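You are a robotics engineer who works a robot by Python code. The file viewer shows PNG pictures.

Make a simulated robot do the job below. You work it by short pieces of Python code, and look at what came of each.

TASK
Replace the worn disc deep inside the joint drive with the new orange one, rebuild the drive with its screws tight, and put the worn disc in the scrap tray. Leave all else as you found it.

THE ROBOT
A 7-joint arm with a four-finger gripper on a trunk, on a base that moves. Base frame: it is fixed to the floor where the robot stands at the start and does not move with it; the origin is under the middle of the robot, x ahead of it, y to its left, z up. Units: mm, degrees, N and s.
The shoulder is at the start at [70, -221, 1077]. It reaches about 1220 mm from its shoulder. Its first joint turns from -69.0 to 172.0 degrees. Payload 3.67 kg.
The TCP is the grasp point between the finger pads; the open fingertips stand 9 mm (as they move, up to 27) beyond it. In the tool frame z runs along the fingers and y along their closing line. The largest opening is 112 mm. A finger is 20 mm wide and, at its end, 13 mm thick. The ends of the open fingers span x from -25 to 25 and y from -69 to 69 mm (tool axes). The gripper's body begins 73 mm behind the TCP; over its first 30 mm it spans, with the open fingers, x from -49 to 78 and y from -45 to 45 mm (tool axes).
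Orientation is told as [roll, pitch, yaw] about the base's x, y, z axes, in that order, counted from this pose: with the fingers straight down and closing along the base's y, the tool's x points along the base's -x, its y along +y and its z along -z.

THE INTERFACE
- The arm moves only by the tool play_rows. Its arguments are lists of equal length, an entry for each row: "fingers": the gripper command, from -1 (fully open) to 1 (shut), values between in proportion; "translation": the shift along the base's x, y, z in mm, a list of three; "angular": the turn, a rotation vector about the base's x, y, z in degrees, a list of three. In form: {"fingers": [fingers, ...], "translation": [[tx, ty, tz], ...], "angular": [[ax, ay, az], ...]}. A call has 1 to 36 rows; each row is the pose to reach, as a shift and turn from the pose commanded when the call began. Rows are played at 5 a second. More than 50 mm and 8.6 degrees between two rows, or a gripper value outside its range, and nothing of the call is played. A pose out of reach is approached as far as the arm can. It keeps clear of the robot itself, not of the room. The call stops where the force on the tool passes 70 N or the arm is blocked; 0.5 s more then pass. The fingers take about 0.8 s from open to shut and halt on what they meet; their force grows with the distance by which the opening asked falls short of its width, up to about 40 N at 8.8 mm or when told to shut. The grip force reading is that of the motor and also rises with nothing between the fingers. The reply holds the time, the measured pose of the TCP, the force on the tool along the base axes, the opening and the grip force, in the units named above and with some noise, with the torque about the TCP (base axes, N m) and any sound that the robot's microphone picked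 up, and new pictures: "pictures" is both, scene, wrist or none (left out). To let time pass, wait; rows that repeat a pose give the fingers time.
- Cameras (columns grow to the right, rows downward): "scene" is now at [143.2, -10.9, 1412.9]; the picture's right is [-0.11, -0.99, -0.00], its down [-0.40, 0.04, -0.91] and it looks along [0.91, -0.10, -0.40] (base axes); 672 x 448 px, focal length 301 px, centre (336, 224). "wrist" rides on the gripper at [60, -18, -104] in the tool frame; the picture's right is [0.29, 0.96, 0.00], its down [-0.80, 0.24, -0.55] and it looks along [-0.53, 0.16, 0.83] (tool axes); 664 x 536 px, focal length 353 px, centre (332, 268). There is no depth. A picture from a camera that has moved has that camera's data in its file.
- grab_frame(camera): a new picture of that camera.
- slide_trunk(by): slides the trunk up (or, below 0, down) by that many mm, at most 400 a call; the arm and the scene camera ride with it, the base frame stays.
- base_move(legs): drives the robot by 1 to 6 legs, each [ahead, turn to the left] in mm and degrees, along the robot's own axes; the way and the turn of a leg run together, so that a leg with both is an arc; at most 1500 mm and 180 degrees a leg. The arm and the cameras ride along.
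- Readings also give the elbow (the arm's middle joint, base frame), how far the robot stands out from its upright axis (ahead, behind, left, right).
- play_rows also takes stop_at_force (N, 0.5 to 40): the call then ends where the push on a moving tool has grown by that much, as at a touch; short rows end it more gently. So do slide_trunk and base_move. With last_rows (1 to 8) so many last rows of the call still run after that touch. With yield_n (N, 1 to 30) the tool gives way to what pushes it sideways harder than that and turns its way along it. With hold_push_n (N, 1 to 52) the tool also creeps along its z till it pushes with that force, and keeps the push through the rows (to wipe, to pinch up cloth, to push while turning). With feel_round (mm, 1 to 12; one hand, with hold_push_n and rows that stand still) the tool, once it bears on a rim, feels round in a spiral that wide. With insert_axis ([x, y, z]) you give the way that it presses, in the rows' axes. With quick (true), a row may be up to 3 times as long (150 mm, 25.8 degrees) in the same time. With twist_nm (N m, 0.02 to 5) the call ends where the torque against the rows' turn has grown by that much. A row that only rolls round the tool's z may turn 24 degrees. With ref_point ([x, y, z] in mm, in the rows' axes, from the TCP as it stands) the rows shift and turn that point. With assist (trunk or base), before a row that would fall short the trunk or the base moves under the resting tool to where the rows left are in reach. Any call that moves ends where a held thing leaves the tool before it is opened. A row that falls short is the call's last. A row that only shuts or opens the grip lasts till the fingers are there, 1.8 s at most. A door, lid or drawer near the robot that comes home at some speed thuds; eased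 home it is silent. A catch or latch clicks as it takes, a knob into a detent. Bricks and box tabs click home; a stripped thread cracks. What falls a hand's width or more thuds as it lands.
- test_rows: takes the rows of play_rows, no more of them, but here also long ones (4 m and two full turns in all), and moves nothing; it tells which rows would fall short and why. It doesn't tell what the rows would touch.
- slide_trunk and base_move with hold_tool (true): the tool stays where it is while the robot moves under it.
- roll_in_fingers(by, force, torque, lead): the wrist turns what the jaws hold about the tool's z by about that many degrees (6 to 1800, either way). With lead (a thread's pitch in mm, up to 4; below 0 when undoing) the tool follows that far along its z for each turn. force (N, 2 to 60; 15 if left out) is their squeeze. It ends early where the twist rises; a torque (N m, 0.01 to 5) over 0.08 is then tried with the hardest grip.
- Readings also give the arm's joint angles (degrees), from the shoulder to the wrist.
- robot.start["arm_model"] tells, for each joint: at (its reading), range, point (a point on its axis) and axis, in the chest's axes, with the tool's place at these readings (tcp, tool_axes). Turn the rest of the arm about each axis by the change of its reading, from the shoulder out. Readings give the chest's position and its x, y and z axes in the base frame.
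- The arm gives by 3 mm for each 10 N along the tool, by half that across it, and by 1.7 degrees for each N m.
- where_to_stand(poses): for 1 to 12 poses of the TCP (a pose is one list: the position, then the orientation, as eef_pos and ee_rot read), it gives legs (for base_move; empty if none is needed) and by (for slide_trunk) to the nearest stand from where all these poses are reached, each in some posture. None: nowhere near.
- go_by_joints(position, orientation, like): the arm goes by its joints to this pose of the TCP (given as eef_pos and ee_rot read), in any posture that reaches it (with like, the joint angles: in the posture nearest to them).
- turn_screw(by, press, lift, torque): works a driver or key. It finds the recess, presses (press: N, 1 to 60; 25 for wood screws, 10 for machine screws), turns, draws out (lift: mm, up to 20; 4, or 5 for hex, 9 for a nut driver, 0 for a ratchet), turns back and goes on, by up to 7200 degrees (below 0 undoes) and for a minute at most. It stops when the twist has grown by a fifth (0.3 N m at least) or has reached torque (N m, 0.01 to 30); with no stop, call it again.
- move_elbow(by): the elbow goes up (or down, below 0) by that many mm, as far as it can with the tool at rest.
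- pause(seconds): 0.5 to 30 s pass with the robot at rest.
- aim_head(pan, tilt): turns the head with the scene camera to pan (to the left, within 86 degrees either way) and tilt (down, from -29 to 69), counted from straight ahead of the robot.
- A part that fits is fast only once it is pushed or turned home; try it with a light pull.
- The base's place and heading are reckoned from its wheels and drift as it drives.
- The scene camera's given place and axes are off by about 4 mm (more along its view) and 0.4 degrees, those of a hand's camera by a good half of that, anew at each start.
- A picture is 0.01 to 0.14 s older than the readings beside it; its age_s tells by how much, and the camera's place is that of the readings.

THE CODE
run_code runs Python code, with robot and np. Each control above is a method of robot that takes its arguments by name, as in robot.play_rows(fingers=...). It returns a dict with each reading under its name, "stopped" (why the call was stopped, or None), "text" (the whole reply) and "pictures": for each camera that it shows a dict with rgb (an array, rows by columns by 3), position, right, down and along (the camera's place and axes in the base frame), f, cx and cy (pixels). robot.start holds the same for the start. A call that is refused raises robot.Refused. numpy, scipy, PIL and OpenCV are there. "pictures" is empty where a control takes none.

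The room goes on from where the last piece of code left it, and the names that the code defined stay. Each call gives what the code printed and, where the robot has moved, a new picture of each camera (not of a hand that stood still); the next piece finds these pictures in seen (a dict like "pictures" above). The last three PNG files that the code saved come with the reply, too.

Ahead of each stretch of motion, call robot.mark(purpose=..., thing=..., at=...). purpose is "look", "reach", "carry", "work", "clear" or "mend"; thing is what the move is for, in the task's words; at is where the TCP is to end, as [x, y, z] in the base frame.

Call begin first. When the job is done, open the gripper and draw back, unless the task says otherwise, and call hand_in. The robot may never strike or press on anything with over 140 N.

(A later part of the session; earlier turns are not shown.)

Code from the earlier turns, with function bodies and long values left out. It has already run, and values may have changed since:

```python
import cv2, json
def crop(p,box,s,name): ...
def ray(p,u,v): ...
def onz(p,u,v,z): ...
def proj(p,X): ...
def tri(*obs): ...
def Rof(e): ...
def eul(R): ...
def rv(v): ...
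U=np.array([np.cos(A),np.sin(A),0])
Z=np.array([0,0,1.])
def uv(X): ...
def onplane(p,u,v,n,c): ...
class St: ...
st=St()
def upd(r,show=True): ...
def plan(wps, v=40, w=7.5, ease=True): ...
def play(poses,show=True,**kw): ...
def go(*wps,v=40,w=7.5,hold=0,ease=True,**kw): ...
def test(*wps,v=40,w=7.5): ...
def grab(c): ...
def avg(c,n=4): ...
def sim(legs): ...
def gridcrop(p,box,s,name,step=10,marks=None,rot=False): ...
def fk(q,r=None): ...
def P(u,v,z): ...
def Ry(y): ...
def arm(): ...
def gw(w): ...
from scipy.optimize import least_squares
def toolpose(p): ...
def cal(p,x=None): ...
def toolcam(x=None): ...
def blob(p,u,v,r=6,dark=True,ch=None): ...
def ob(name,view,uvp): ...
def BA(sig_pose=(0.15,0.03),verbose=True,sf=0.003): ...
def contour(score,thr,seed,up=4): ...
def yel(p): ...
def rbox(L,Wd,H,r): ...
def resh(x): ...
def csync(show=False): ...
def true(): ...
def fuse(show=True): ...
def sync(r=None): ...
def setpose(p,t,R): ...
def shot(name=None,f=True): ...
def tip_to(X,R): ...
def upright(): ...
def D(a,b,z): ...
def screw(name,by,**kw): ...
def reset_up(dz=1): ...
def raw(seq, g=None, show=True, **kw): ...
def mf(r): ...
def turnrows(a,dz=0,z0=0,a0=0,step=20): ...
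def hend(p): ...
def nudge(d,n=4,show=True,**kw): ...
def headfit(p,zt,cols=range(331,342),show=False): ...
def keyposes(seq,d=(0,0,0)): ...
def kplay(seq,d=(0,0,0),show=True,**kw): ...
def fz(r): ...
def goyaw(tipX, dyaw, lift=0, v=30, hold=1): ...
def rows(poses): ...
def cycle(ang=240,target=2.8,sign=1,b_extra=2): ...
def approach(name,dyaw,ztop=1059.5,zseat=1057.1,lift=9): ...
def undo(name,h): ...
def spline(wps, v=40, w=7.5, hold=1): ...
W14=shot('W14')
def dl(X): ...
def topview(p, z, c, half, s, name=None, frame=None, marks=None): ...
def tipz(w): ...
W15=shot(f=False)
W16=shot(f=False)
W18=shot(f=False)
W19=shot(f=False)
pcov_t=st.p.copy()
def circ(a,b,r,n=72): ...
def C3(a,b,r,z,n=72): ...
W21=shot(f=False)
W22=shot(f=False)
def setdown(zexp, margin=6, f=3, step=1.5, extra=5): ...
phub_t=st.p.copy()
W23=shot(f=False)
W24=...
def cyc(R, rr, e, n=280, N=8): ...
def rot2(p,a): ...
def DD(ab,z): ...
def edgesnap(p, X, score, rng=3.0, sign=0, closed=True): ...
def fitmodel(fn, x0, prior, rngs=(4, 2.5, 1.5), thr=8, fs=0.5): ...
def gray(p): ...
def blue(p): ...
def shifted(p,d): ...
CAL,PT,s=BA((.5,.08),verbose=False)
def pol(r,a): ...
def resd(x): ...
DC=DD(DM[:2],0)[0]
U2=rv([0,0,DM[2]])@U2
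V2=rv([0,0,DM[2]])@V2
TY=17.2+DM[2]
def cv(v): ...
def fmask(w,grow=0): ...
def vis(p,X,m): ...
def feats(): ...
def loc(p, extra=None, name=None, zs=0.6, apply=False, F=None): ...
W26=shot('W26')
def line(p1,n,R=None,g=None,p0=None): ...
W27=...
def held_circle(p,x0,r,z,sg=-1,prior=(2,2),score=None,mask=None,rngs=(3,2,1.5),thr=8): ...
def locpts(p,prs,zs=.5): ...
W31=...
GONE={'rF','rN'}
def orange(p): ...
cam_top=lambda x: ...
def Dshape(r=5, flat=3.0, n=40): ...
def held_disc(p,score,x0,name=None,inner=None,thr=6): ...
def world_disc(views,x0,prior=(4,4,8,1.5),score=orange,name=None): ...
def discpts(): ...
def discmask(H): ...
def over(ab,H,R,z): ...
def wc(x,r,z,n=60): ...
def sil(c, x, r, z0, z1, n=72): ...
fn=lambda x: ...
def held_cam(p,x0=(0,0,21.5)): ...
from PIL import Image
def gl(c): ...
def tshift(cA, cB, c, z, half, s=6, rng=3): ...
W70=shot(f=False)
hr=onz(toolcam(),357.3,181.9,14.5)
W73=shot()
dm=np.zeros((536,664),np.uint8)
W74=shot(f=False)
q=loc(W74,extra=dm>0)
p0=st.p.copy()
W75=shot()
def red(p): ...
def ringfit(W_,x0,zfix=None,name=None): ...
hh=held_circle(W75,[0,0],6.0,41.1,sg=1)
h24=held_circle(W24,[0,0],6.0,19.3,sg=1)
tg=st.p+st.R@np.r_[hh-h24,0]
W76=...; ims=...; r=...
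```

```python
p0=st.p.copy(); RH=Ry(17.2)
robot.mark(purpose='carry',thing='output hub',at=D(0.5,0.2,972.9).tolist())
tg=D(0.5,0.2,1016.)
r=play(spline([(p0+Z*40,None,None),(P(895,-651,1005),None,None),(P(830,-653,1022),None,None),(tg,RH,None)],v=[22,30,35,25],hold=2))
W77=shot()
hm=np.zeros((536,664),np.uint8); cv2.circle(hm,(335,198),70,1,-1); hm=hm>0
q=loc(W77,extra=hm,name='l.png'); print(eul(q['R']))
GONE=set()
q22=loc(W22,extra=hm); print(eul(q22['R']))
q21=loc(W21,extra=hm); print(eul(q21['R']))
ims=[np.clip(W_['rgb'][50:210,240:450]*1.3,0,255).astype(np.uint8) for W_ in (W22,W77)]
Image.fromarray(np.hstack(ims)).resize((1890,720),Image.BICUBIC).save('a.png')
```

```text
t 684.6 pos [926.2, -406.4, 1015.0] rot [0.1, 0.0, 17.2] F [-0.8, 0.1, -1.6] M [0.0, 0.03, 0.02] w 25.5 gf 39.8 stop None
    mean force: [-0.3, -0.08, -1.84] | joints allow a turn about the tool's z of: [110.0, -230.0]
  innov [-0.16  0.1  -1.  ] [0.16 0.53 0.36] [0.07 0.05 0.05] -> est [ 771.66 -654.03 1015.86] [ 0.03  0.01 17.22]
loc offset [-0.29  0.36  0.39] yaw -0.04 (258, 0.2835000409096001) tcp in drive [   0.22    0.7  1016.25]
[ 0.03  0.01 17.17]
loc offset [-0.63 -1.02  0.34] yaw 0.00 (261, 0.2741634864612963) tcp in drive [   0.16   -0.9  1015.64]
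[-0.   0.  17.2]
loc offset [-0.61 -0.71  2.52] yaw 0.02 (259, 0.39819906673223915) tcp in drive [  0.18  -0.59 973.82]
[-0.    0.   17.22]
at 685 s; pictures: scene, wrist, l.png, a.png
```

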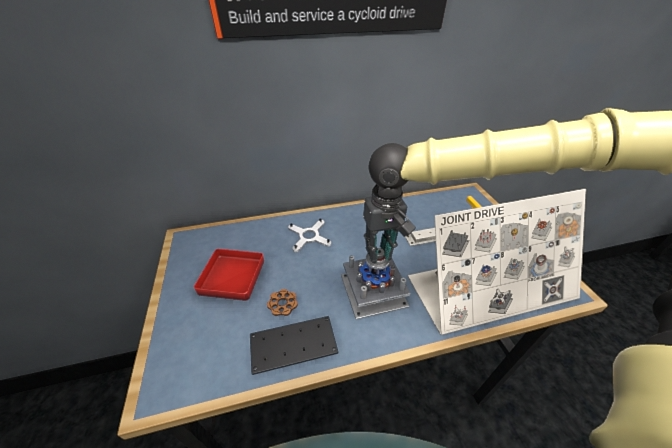

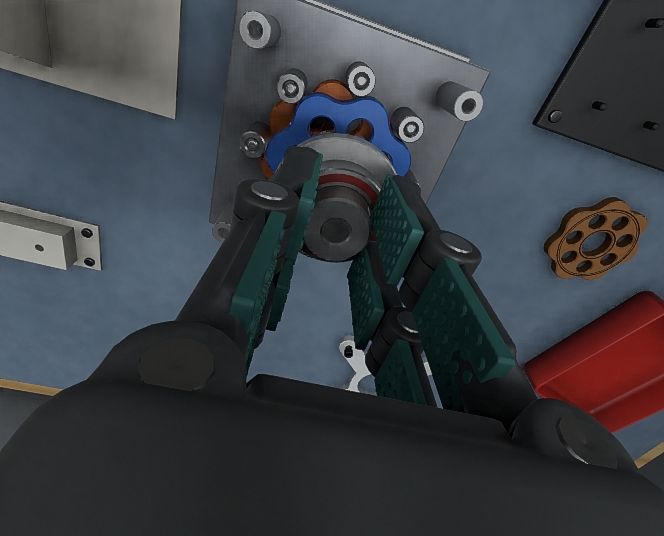

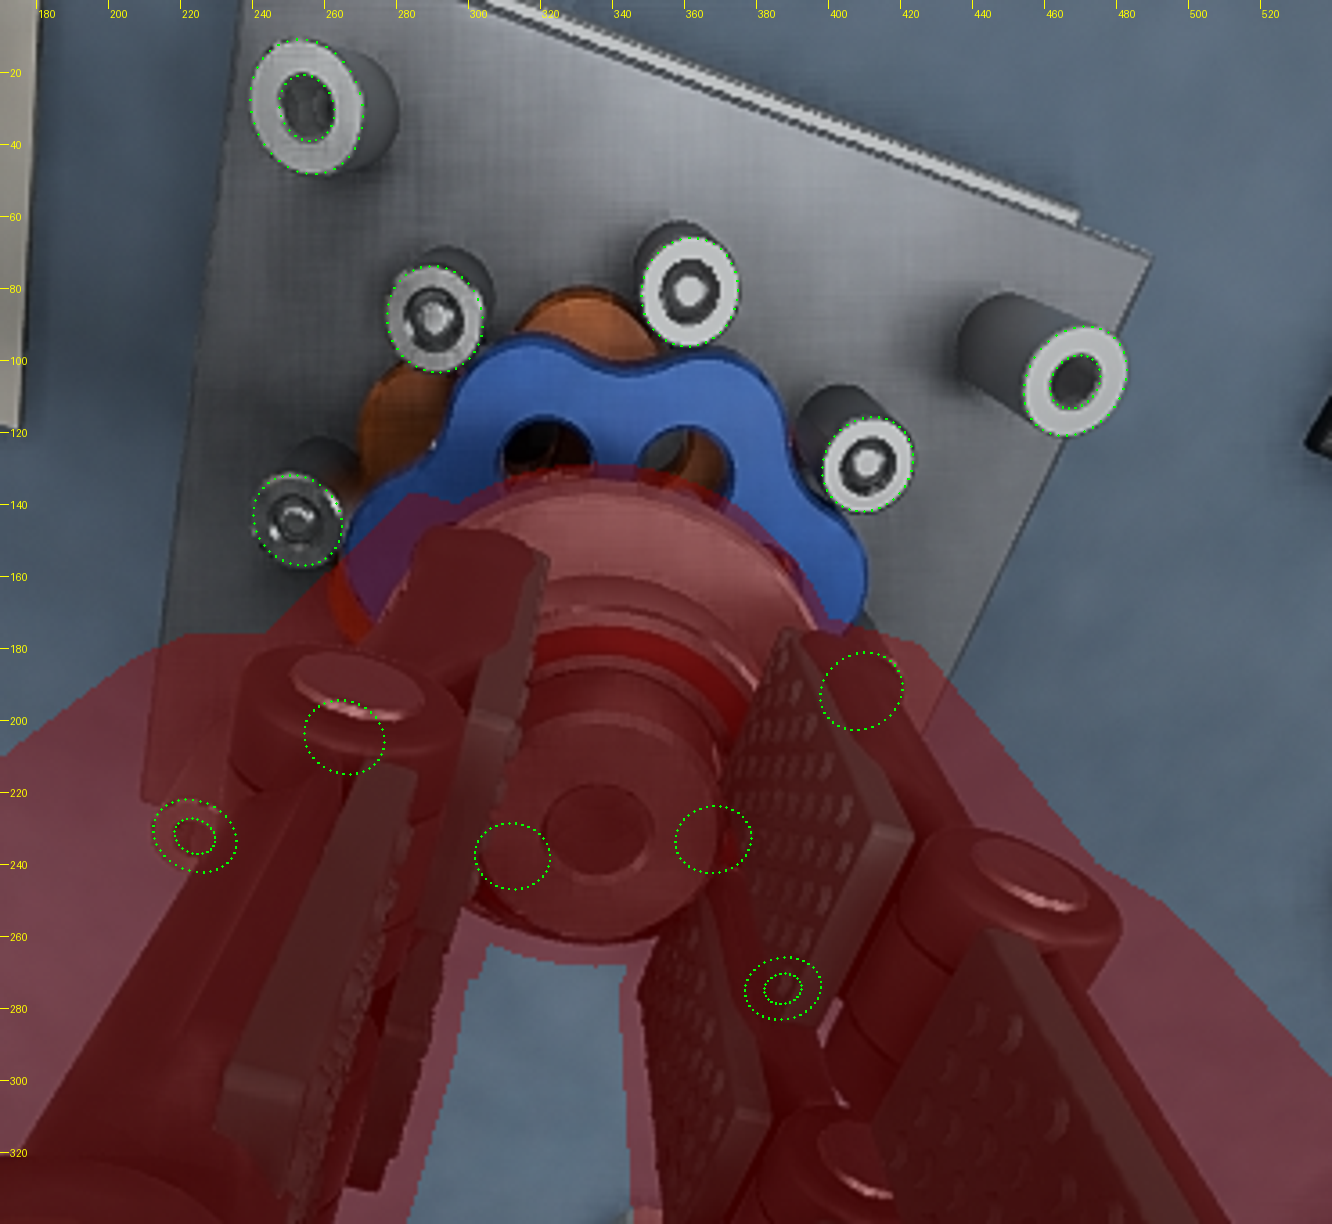

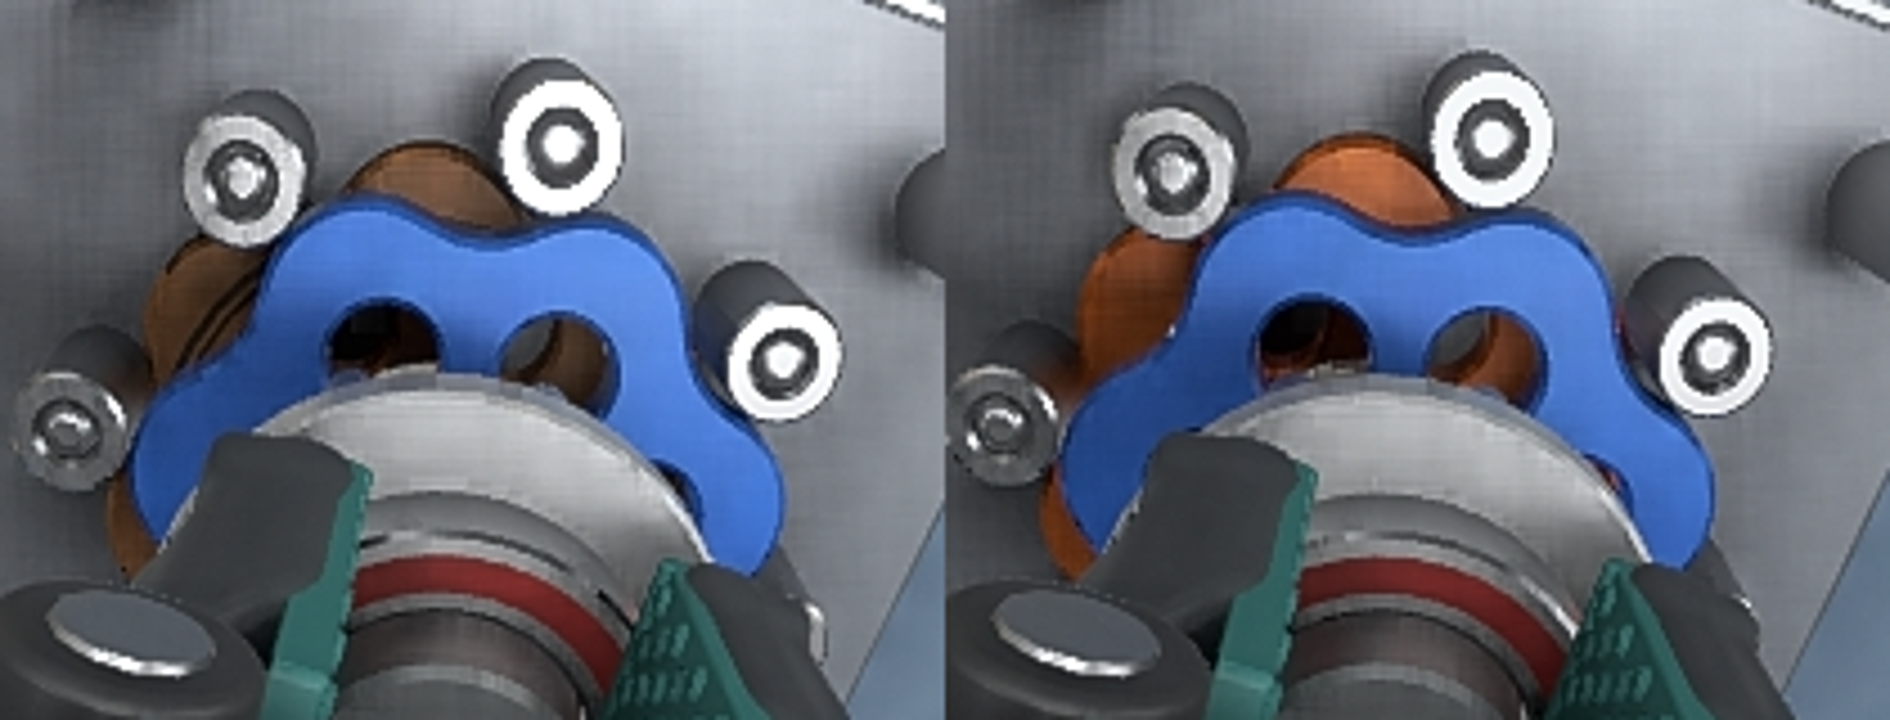

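```python
tg=st.p-V2*.85; tg[2]=1001.
r=play(spline([(tg,st.R,None)],v=9,hold=2),stop_at_force=4)
W78=shot()
q=loc(W78,extra=hm); print(eul(q['R']))
m_=fmask(26,1)|hm
for W_,q_ in ((W22,q22),(W78,q)):
    x_=world_disc([(q_,W_,m_)],np.r_[D(0,2.6,0)[:2],TY-90,923.2],prior=(2,2,3,.3),score=blue); print(dl(np.r_[x_[:2],0]))
gridcrop(W78,(250,60,450,220),6,'a.png',10)
```

```text
t 685.9 pos [926.4, -406.6, 1001.0] rot [0.1, 0.0, 17.2] F [0.7, -0.8, -2.2] M [0.0, 0.03, 0.01] w 25.5 gf 40.1 stop None
    mean force: [0.5, -0.07, -1.53] | joints allow a turn about the tool's z of: [110.0, -230.0]
  innov [-0.03  0.56  0.  ] [-0.21 -1.16  1.3 ] [0.08 0.09 0.01] -> est [ 771.62 -654.97 1001.2 ] [ 0.05  0.03 17.22]
loc offset [ 0.24 -0.34  0.43] yaw -0.01 (254, 0.30763666908988824) tcp in drive [   0.7    -0.95 1001.63]
[ 0.05  0.03 17.22]
disc [ 771.11 -651.98  923.11] lobe angle -73.71019206866548 (128, 0.21281673245953878)
[-0.03  2.39  0.  ]
disc [ 771.3  -652.04  923.07] lobe angle -73.100891499541 (115, 0.2793524080580023)
[0.15 2.32 0.  ]
at 686 s; pictures: scene, wrist, a.png
```

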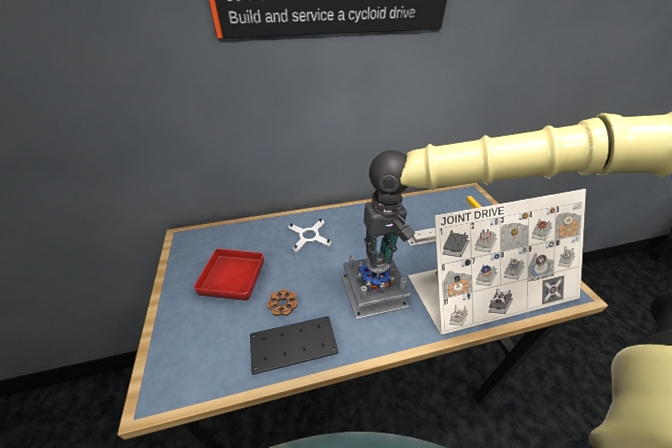

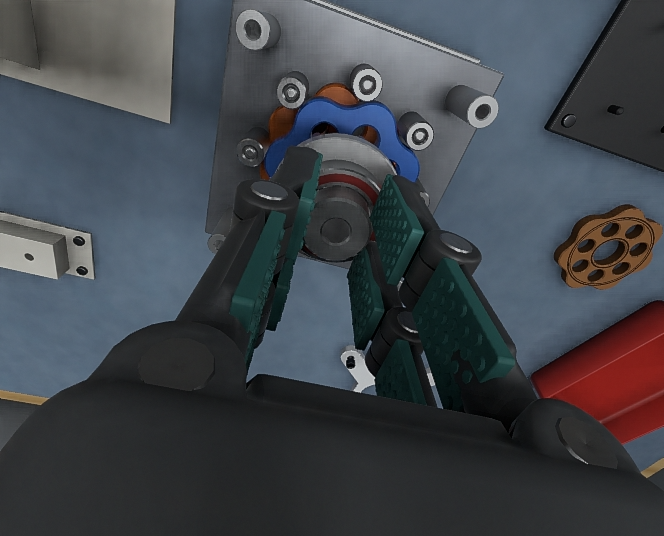

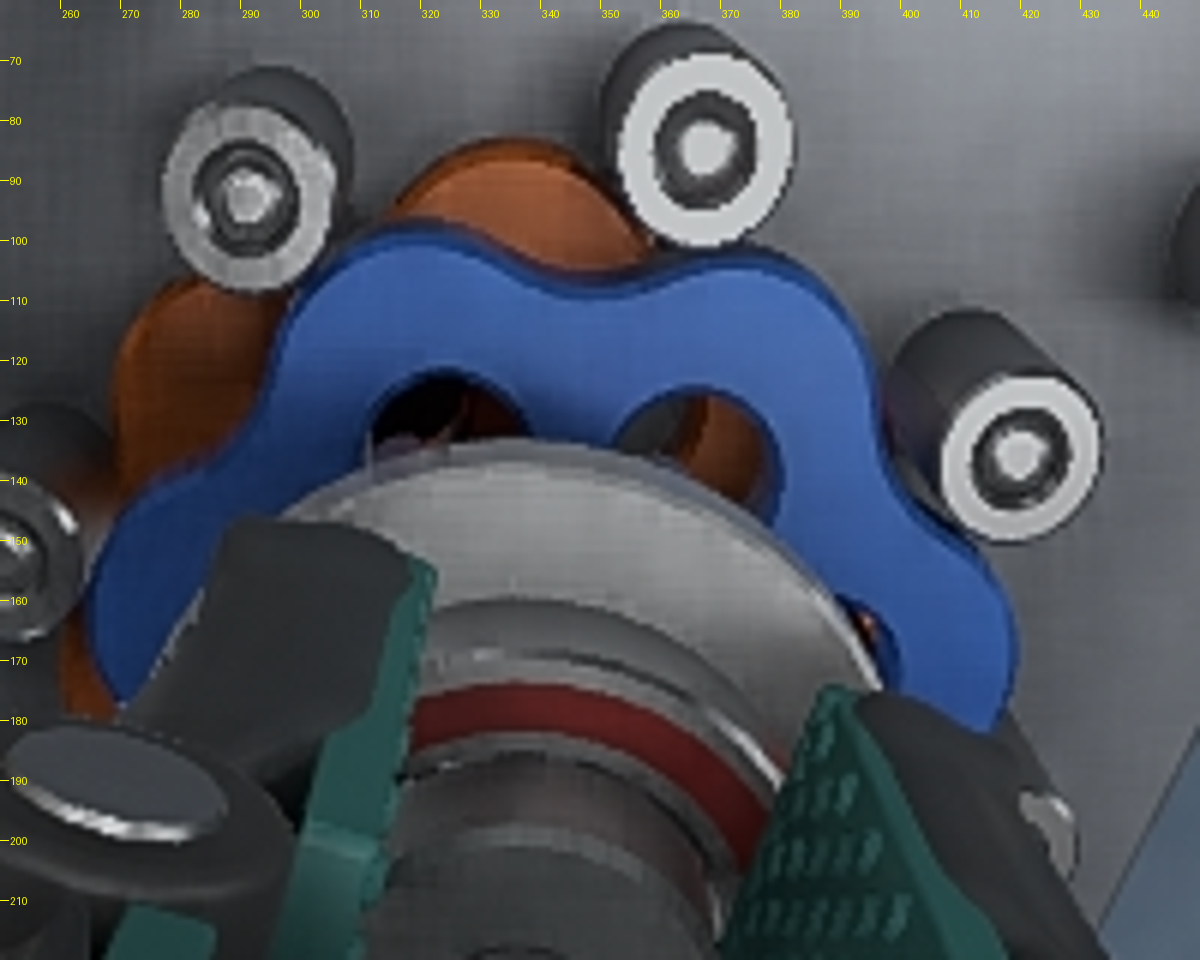

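```python
tg=st.p-U2*.35+V2*.65-Z*.6
r=play([(tg,st.R,1.0)]*2,show=False)
r=setdown(973,f=4,step=1.8,extra=3)
r=nudge([0,0,0],n=3)
W79=shot(f=False); q=loc(W79,extra=hm)
```

```text
touch [ 771.27 -654.32  975.74] F [-1.9, 1.8, -1.5] w 25.5 
t 690.8 cmd [ 771.27 -654.32  975.74] meas [ 770.42 -655.21  974.7 ] [0.1, 0.1, 17.2] F [-1.58  0.66 -2.03] M [-0.02, 0.06, -0.04] w 25.5  
loc offset [ 0.03 -0.54 -0.08] yaw -0.03 (259, 0.36459873047374464) tcp in drive [  0.14  -0.5  975.66]
at 691 s; pictures: scene, wrist
```

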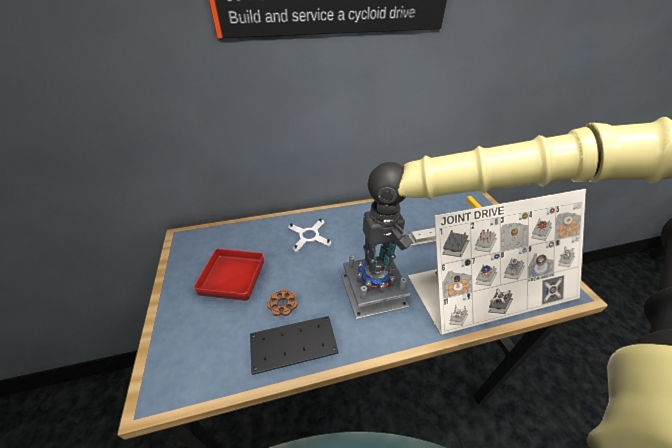

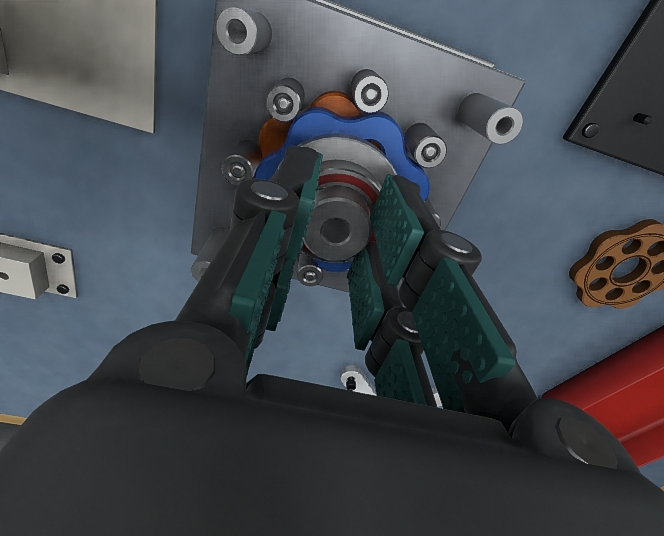

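```python
robot.mark(purpose='work',thing='output hub',at=(st.p-Z*3).tolist())
r=play(line(st.p-U2*.25+V2*.1-Z*3.2,4)+[(st.p-U2*.25+V2*.1-Z*3.2,st.R,1.0)]*3,show=False); print(uv(st.p),uv(mf(r)),r['stopped'],r.get('sound'))
W80=shot(f=False); q=loc(W80,extra=hm)
ims=[np.clip(W_['rgb'][70:300,220:460]*1.2,0,255).astype(np.uint8) for W_ in (W21,W80)]
Image.fromarray(np.hstack(ims)).resize((1920,920),Image.BICUBIC).save('a.png')
```

```text
[ 771.02 -654.22  972.54] [-1.38 -1.08  5.73] None None
loc offset [ 0.35 -0.52  2.91] yaw -0.00 (258, 0.3663457532142472) tcp in drive [  0.22  -0.38 975.46]
at 692 s; pictures: scene, wrist, a.png
```

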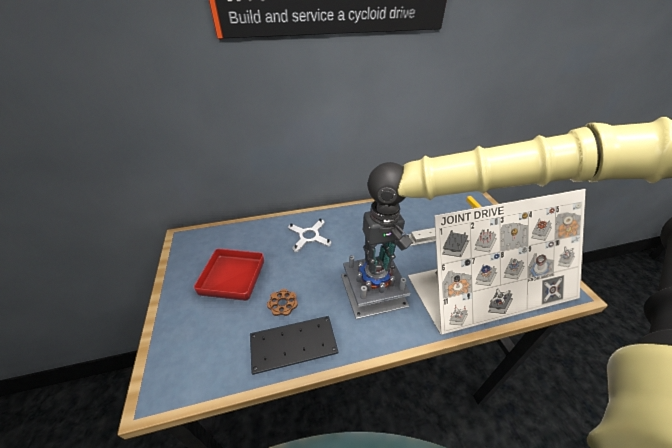

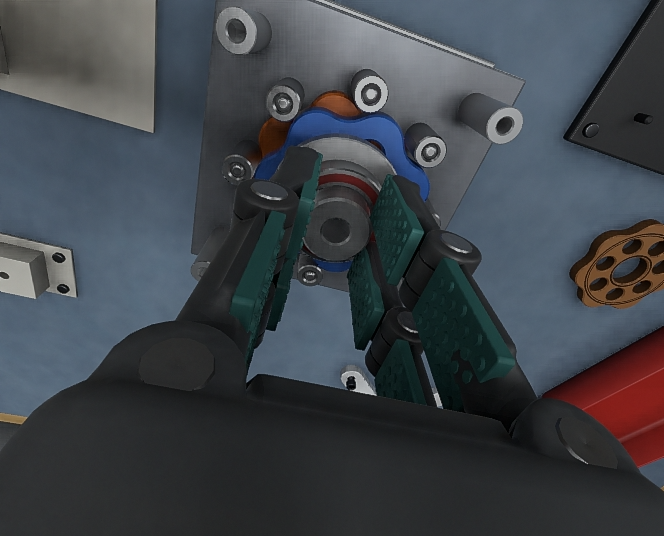

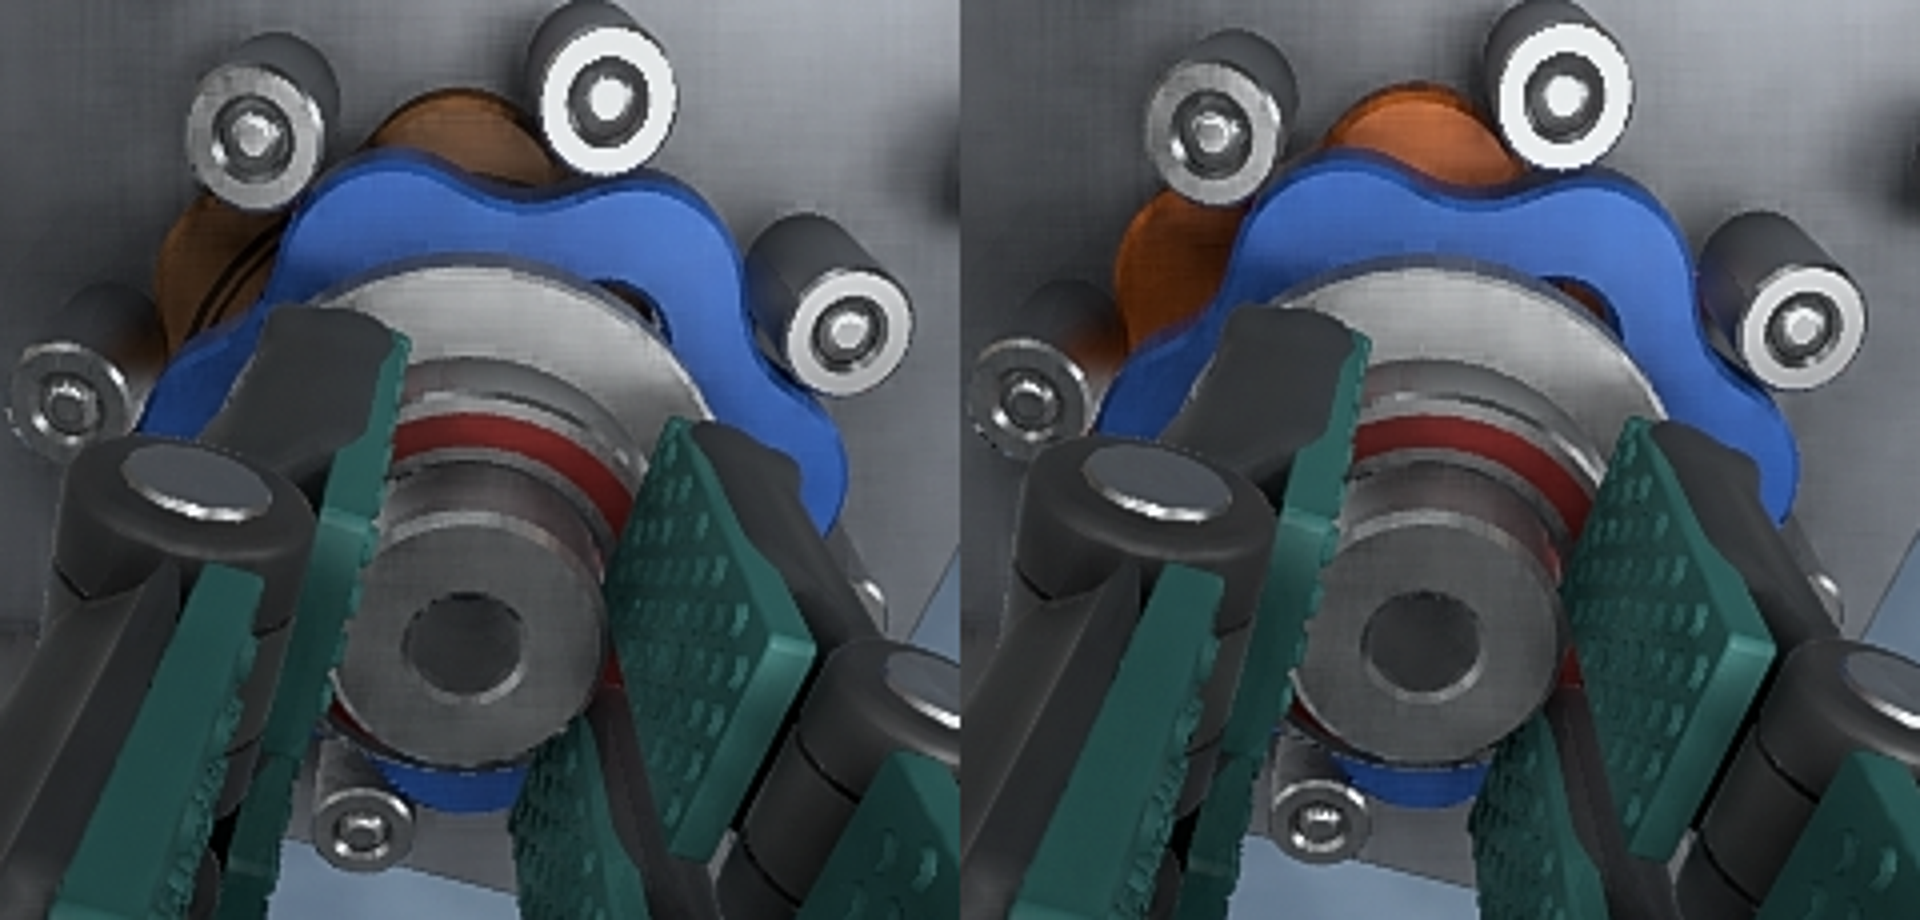

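```python
qa=loc(W27,extra=dm>0); qb=loc(W74,extra=dm>0)
qc=loc(W26,extra=dm>0); qd=loc(W73,extra=dm>0)
ims=[topview(q_,923.2,DC,24,14) for q_ in (qa,qb)]
ims2=[topview(q_,923.2,DC,24,14) for q_ in (qc,qd)]
Image.fromarray(np.clip(np.vstack([np.hstack(ims),np.hstack(ims2)])*1.5,0,255).astype(np.uint8)).save('a.png')
ims=[np.clip(W_['rgb'][290:400,250:380]*1.8,0,255).astype(np.uint8) for W_ in (W31,W70)]
Image.fromarray(np.hstack(ims)).resize((1820,770),Image.BICUBIC).save('b.png')
```

```text
loc offset [ 0.41  0.02 -0.48] yaw 0.15 (197, 0.5484323071420979) tcp in drive [ 68.01   0.02 938.52]
loc offset [ 0.57 -0.33  0.89] yaw -0.12 (198, 0.572368581591332) tcp in drive [ 68.98  -0.63 937.4 ]
loc offset [-0.19 -0.49  0.02] yaw 0.01 (226, 0.42821408242996906) tcp in drive [ 66.99  -0.92 962.83]
loc offset [ 0.44 -0.2  -0.27] yaw -0.07 (237, 0.40930818306463346) tcp in drive [ 69.21  -1.05 969.65]
at 692 s; pictures: a.png, b.png
```

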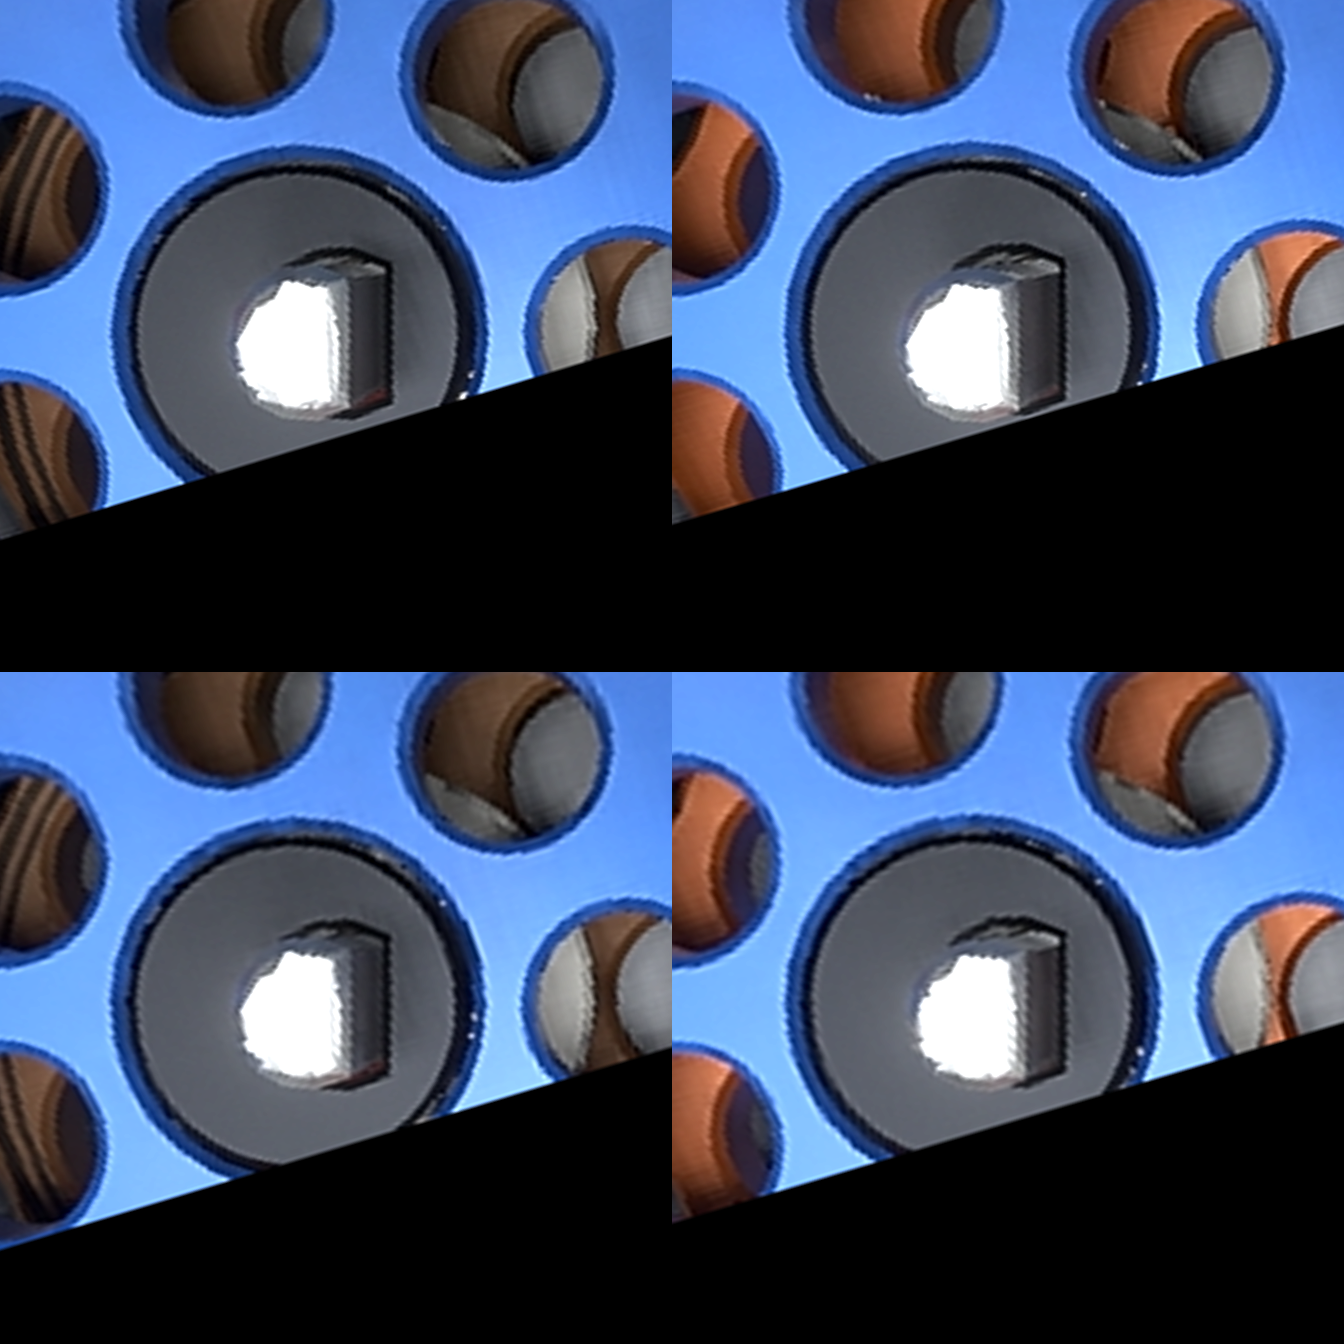

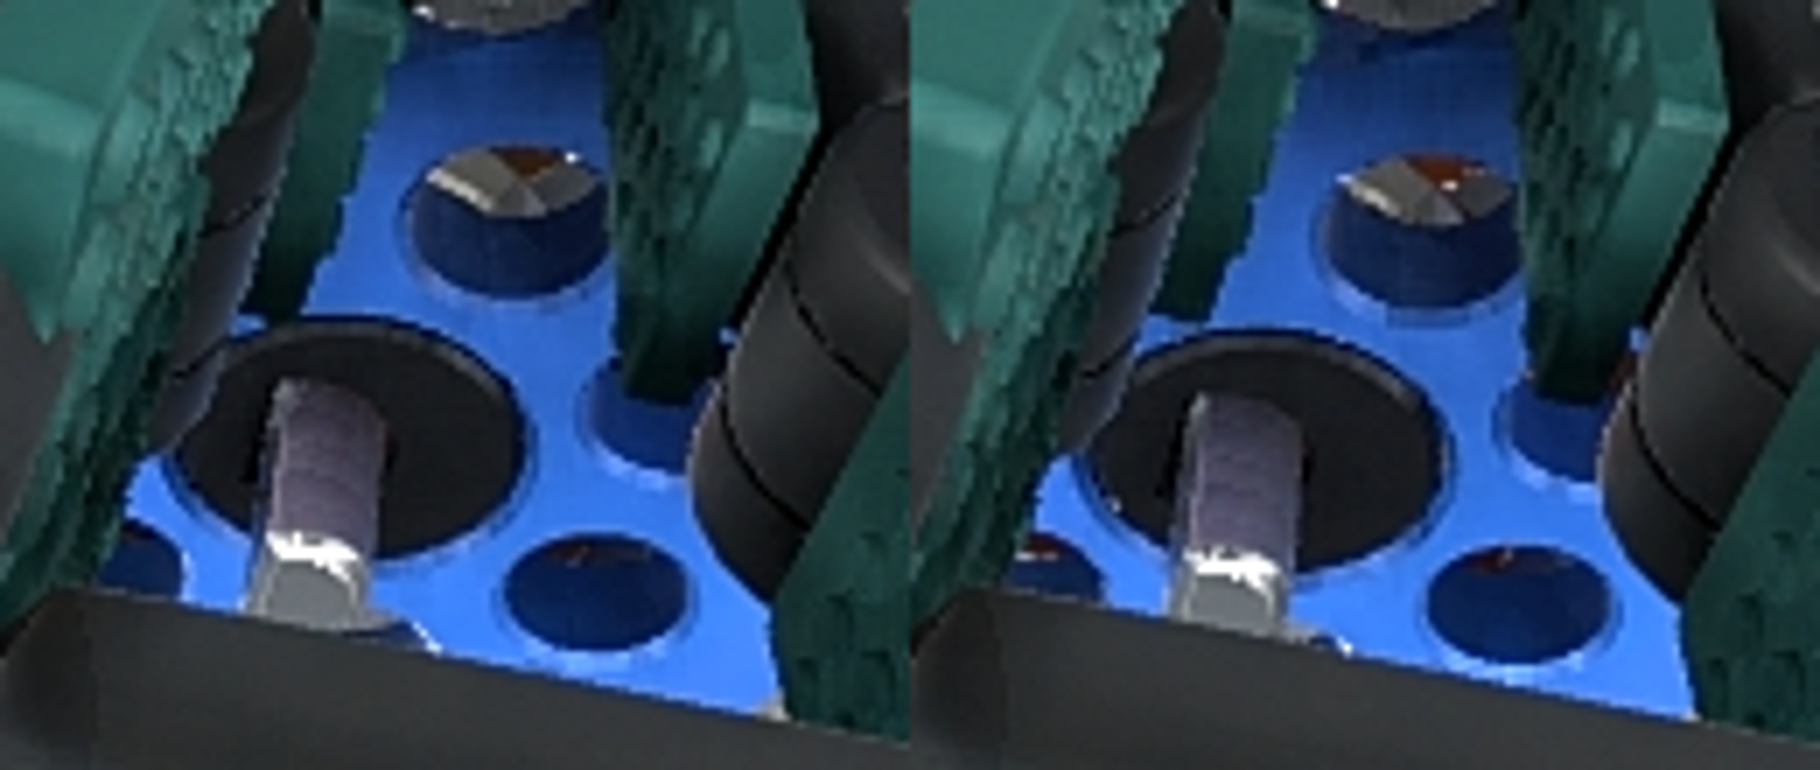

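```python
def hubfit(W_,name=None):
    tc_=toolcam(); m=fmask(W_['w'],0); g=gray(W_); out=[]
    # edge points of the hub's top rim, its hole and the flange, for a direct comparison
    return g
def prof(W_,c0,c1,r0,r1): return W_['rgb'][r0:r1,c0:c1].astype(float).mean((1,2))
import matplotlib; matplotlib.use('Agg'); import matplotlib.pyplot as plt
fig,ax=plt.subplots(3,1,figsize=(16,12))
for W_,l_ in ((W21,'21'),(W23,'23'),(W76,'76'),(W80,'80')):
    ax[0].plot(np.arange(125,200),prof(W_,332,340,125,200),'.-',label=l_)
    ax[1].plot(np.arange(195,270),prof(W_,332,338,195,270),'.-',label=l_)
    ax[2].plot(np.arange(298,375),W_['rgb'][227:234,298:375].astype(float).mean((0,2)),'.-',label=l_)
for a_ in ax: a_.legend(); a_.grid()
plt.savefig('a.png'); plt.close()
```

```text
Traceback (most recent call last):
  File "code123", line 6, in <module>
    import matplotlib; matplotlib.use('Agg'); import matplotlib.pyplot as plt
    ^^^^^^^^^^^^^^^^^
ModuleNotFoundError: No module named 'matplotlib'
at 692 s; pictures: none, as the robot has not moved
```

```python
def pshift(A,B,box,rng=3):
    x0,y0,x1,y1=box; a=cv2.GaussianBlur(A['rgb'].astype(np.float32),(0,0),.7); b=cv2.GaussianBlur(B['rgb'].astype(np.float32),(0,0),.7)
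    ga=np.dstack(np.gradient(a.mean(2))); gb=np.dstack(np.gradient(b.mean(2)))
    ma=np.linalg.norm(ga,axis=2).astype(np.float32); mb=np.linalg.norm(gb,axis=2).astype(np.float32)
    s=8; T=cv2.resize(ma[y0:y1,x0:x1],None,fx=s,fy=s,interpolation=cv2.INTER_CUBIC); I=cv2.resize(mb[y0-rng:y1+rng,x0-rng:x1+rng],None,fx=s,fy=s,interpolation=cv2.INTER_CUBIC)
    m=cv2.matchTemplate(I,T,cv2.TM_CCOEFF_NORMED); i,j=np.unravel_index(m.argmax(),m.shape); return (j/s-rng,i/s-rng,round(float(m.max()),2))
bx={'flange':(322,128,372,146),'brg out':(325,155,368,168),'red':(325,170,368,183),'top rim far':(322,193,360,206),'hole':(317,214,354,247),'rim near':(315,253,350,266),'fingerL':(280,142,322,165),'fingerR':(385,172,415,200)}
for k_,b_ in bx.items(): print(k_,[pshift(W21,W_,b_) for W_ in (W22,W23,W76,W78,W80)])
ims=[np.clip(W_['rgb'][125:275,285:395]*1.4,0,255).astype(np.uint8) for W_ in (W21,W80)]
Image.fromarray(np.hstack(ims)).resize((1760,1200),Image.BICUBIC).save('a.png')
```

```text
flange [(np.float64(-0.625), np.float64(0.0), 0.5), (np.float64(0.625), np.float64(0.0), 0.85), (np.float64(0.125), np.float64(0.625), 0.84), (np.float64(-1.0), np.float64(0.75), 0.46), (np.float64(-0.75), np.float64(0.5), 0.92)]
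brg out [(np.float64(0.125), np.float64(0.0), 0.98), (np.float64(0.25), np.float64(0.0), 0.96), (np.float64(-0.5), np.float64(0.25), 0.93), (np.float64(-0.5), np.float64(0.375), 0.96), (np.float64(-0.125), np.float64(0.5), 0.96)]
red [(np.float64(0.125), np.float64(0.125), 0.98), (np.float64(0.125), np.float64(0.0), 0.77), (np.float64(-0.625), np.float64(0.25), 0.77), (np.float64(-0.625), np.float64(0.375), 0.95), (np.float64(-0.625), np.float64(0.375), 0.96)]
top rim far [(np.float64(0.0), np.float64(0.0), 0.8), (np.float64(-0.25), np.float64(-0.125), 0.71), (np.float64(-0.625), np.float64(-0.125), 0.71), (np.float64(-0.25), np.float64(0.0), 0.75), (np.float64(-0.375), np.float64(-0.125), 0.98)]
hole [(np.float64(0.125), np.float64(-0.125), 0.94), (np.float64(0.0), np.float64(0.0), 0.87), (np.float64(-0.625), np.float64(-0.375), 0.87), (np.float64(-0.5), np.float64(-0.625), 0.87), (np.float64(-0.625), np.float64(-0.5), 0.95)]
rim near [(np.float64(-1.125), np.float64(2.125), 0.64), (np.float64(-0.125), np.float64(0.125), 0.68), (np.float64(-0.375), np.float64(-0.75), 0.67), (np.float64(-2.5), np.float64(1.25), 0.65), (np.float64(0.0), np.float64(-0.75), 0.85)]
fingerL [(np.float64(0.0), np.float64(0.0), 0.85), (np.float64(0.125), np.float64(0.125), 0.88), (np.float64(0.25), np.float64(0.125), 0.86), (np.float64(0.25), np.float64(0.125), 0.92), (np.float64(0.125), np.float64(0.125), 0.97)]
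fingerR [(np.float64(-0.125), np.float64(-0.125), 0.81), (np.float64(-0.125), np.float64(-0.125), 0.88), (np.float64(-0.5), np.float64(-0.125), 0.84), (np.float64(-0.75), np.float64(-0.125), 0.83), (np.float64(-0.5), np.float64(0.0), 0.87)]
at 692 s; pictures: a.png
```

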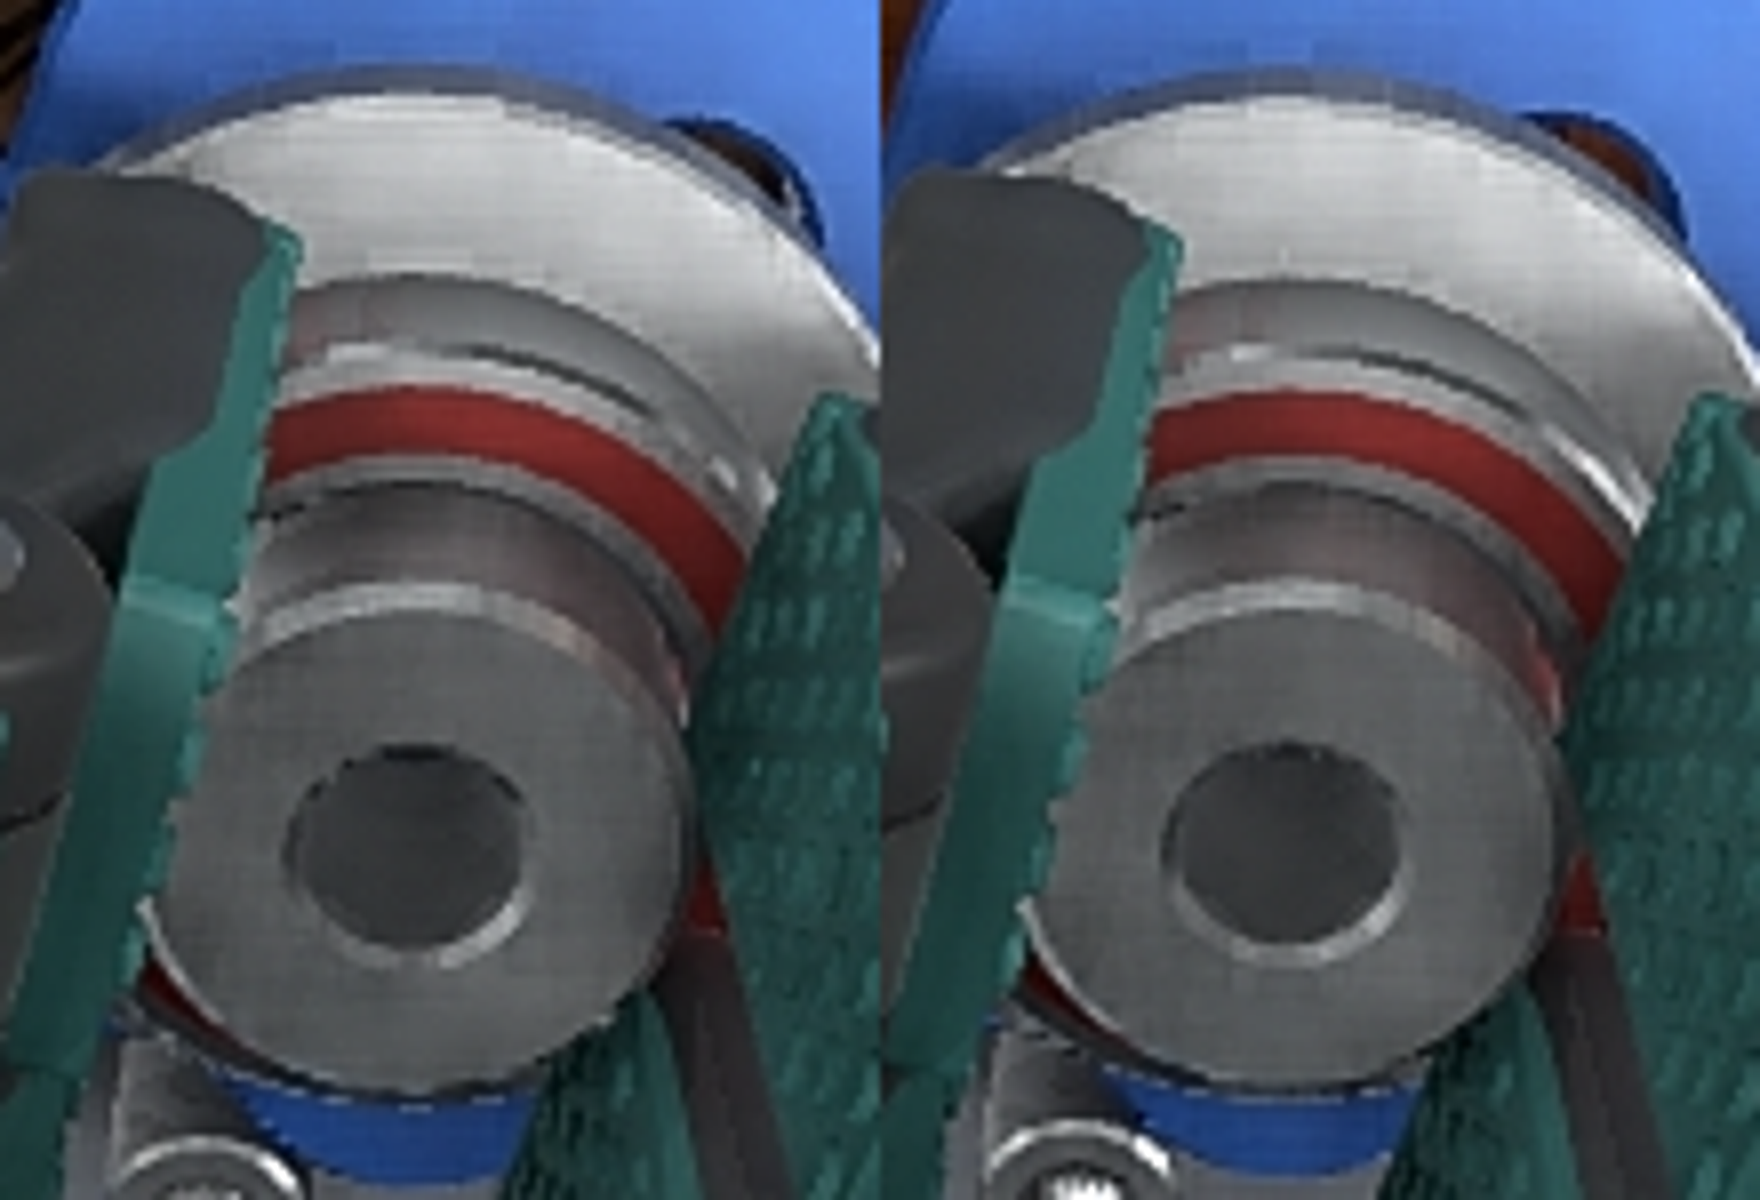

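```python
tc_=toolcam()
obs=[((346,137),42,.55),((346,162),38,.45),((346,176),30,.37),((341,200),19.3,-.1),((335,230),19.3,-.5),((333,260),19.3,-.75)]
Xs=[onz(tc_,*a,z_) for a,z_,d_ in obs]
s=least_squares(lambda x:np.r_[[(proj(tc_,X+[x[0],x[1],x[2]])-proj(tc_,X))[1]-o[2] for X,o in zip(Xs,obs)],[(proj(tc_,Xs[4]+x)-proj(tc_,Xs[4]))[0]+.55]],np.zeros(3))
print(s.x,s.fun)
```

```text
[-0.68 -0.01  1.6 ] [ 0.13 -0.07 -0.15  0.03  0.07 -0.   -0.  ]
at 692 s; pictures: none, as the robot has not moved
```

```python
p0=st.p.copy()+Z*2.6
robot.mark(purpose='clear',thing='output hub',at=(p0+Z*30).tolist())
r=play([(p0,st.R,1.0),(p0,st.R,gw(42)),(p0,st.R,gw(42))],show=False)
W81=shot(f=False)
robot.mark(purpose='reach',thing='cover',at=np.r_[pcov_t[:2],862.5].tolist())
tg=np.r_[pcov_t[:2],896.]
r=play(spline([(p0+Z*24,None,gw(46)),(P(850,-615,1002),None,gw(66)),(P(990,-540,955),None,gw(88)),(tg,Ry(17.15),gw(92))],v=[15,35,42,28],hold=2))
W82=shot()
for k_ in ['W14','W15','W16','W17','W18','W19']:
    t_,R_=toolpose(globals()[k_]); print(k_,uv(t_),eul(R_),globals()[k_]['w'])
Image.fromarray(np.vstack([np.hstack([W14['rgb'],W15['rgb'],W16['rgb']]),np.hstack([W18['rgb'],W19['rgb'],W81['rgb']])])).save('a.png')
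print({k_:dl(v_) for k_,v_ in PT.items() if k_.startswith('cv')})
```

```text
t 696.7 pos [1135.6, -201.9, 896.0] rot [-0.2, 0.1, 17.3] F [-0.7, -0.4, -1.3] M [0.01, -0.02, -0.03] w 91.8 gf 0.1 stop None
    mean force: [0.13, 0.02, 0.01] | joints allow a turn about the tool's z of: [190.0, -220.0]
  innov [0.49 1.29 0.  ] [ 0.77 -0.85 -0.03] [-0.22  0.07  0.22] -> est [1030.54 -519.05  895.99] [-0.1   0.07 17.26]
W14 [ 771.54 -654.47 1011.13] [ 0.05 -0.01 17.12] 99.1
W15 [ 771.45 -654.45  951.5 ] [ 0.   0.  17.2] 80.1
W16 [ 771.45 -654.45  957.5 ] [ 0.   0.  17.2] 80.1
W17 [1029.93 -519.38  871.68] [-0.02  0.   17.16] 80.1
W18 [1030.83 -518.93  862.36] [-0.02  0.03 17.12] 79.7
W19 [1030.1 -519.2  865.2] [ 0.    0.   17.15] 94.4
{'cvA': array([-30.14, -14.88, 942.21]), 'cvB': array([-30.47,  14.86, 942.68]), 'cvC': array([-14.8 ,  30.01, 943.7 ]), 'cvD': array([ 15.55,  31.47, 940.96]), 'cvE': array([ 31.59,  14.86, 940.65]), 'cvF': array([ 35.57, -14.9 , 934.22]), 'cvG': array([ 15.07, -30.27, 943.29]), 'cvH': array([-14.35, -30.08, 943.4 ])}
at 697 s; pictures: scene, wrist, a.png
```

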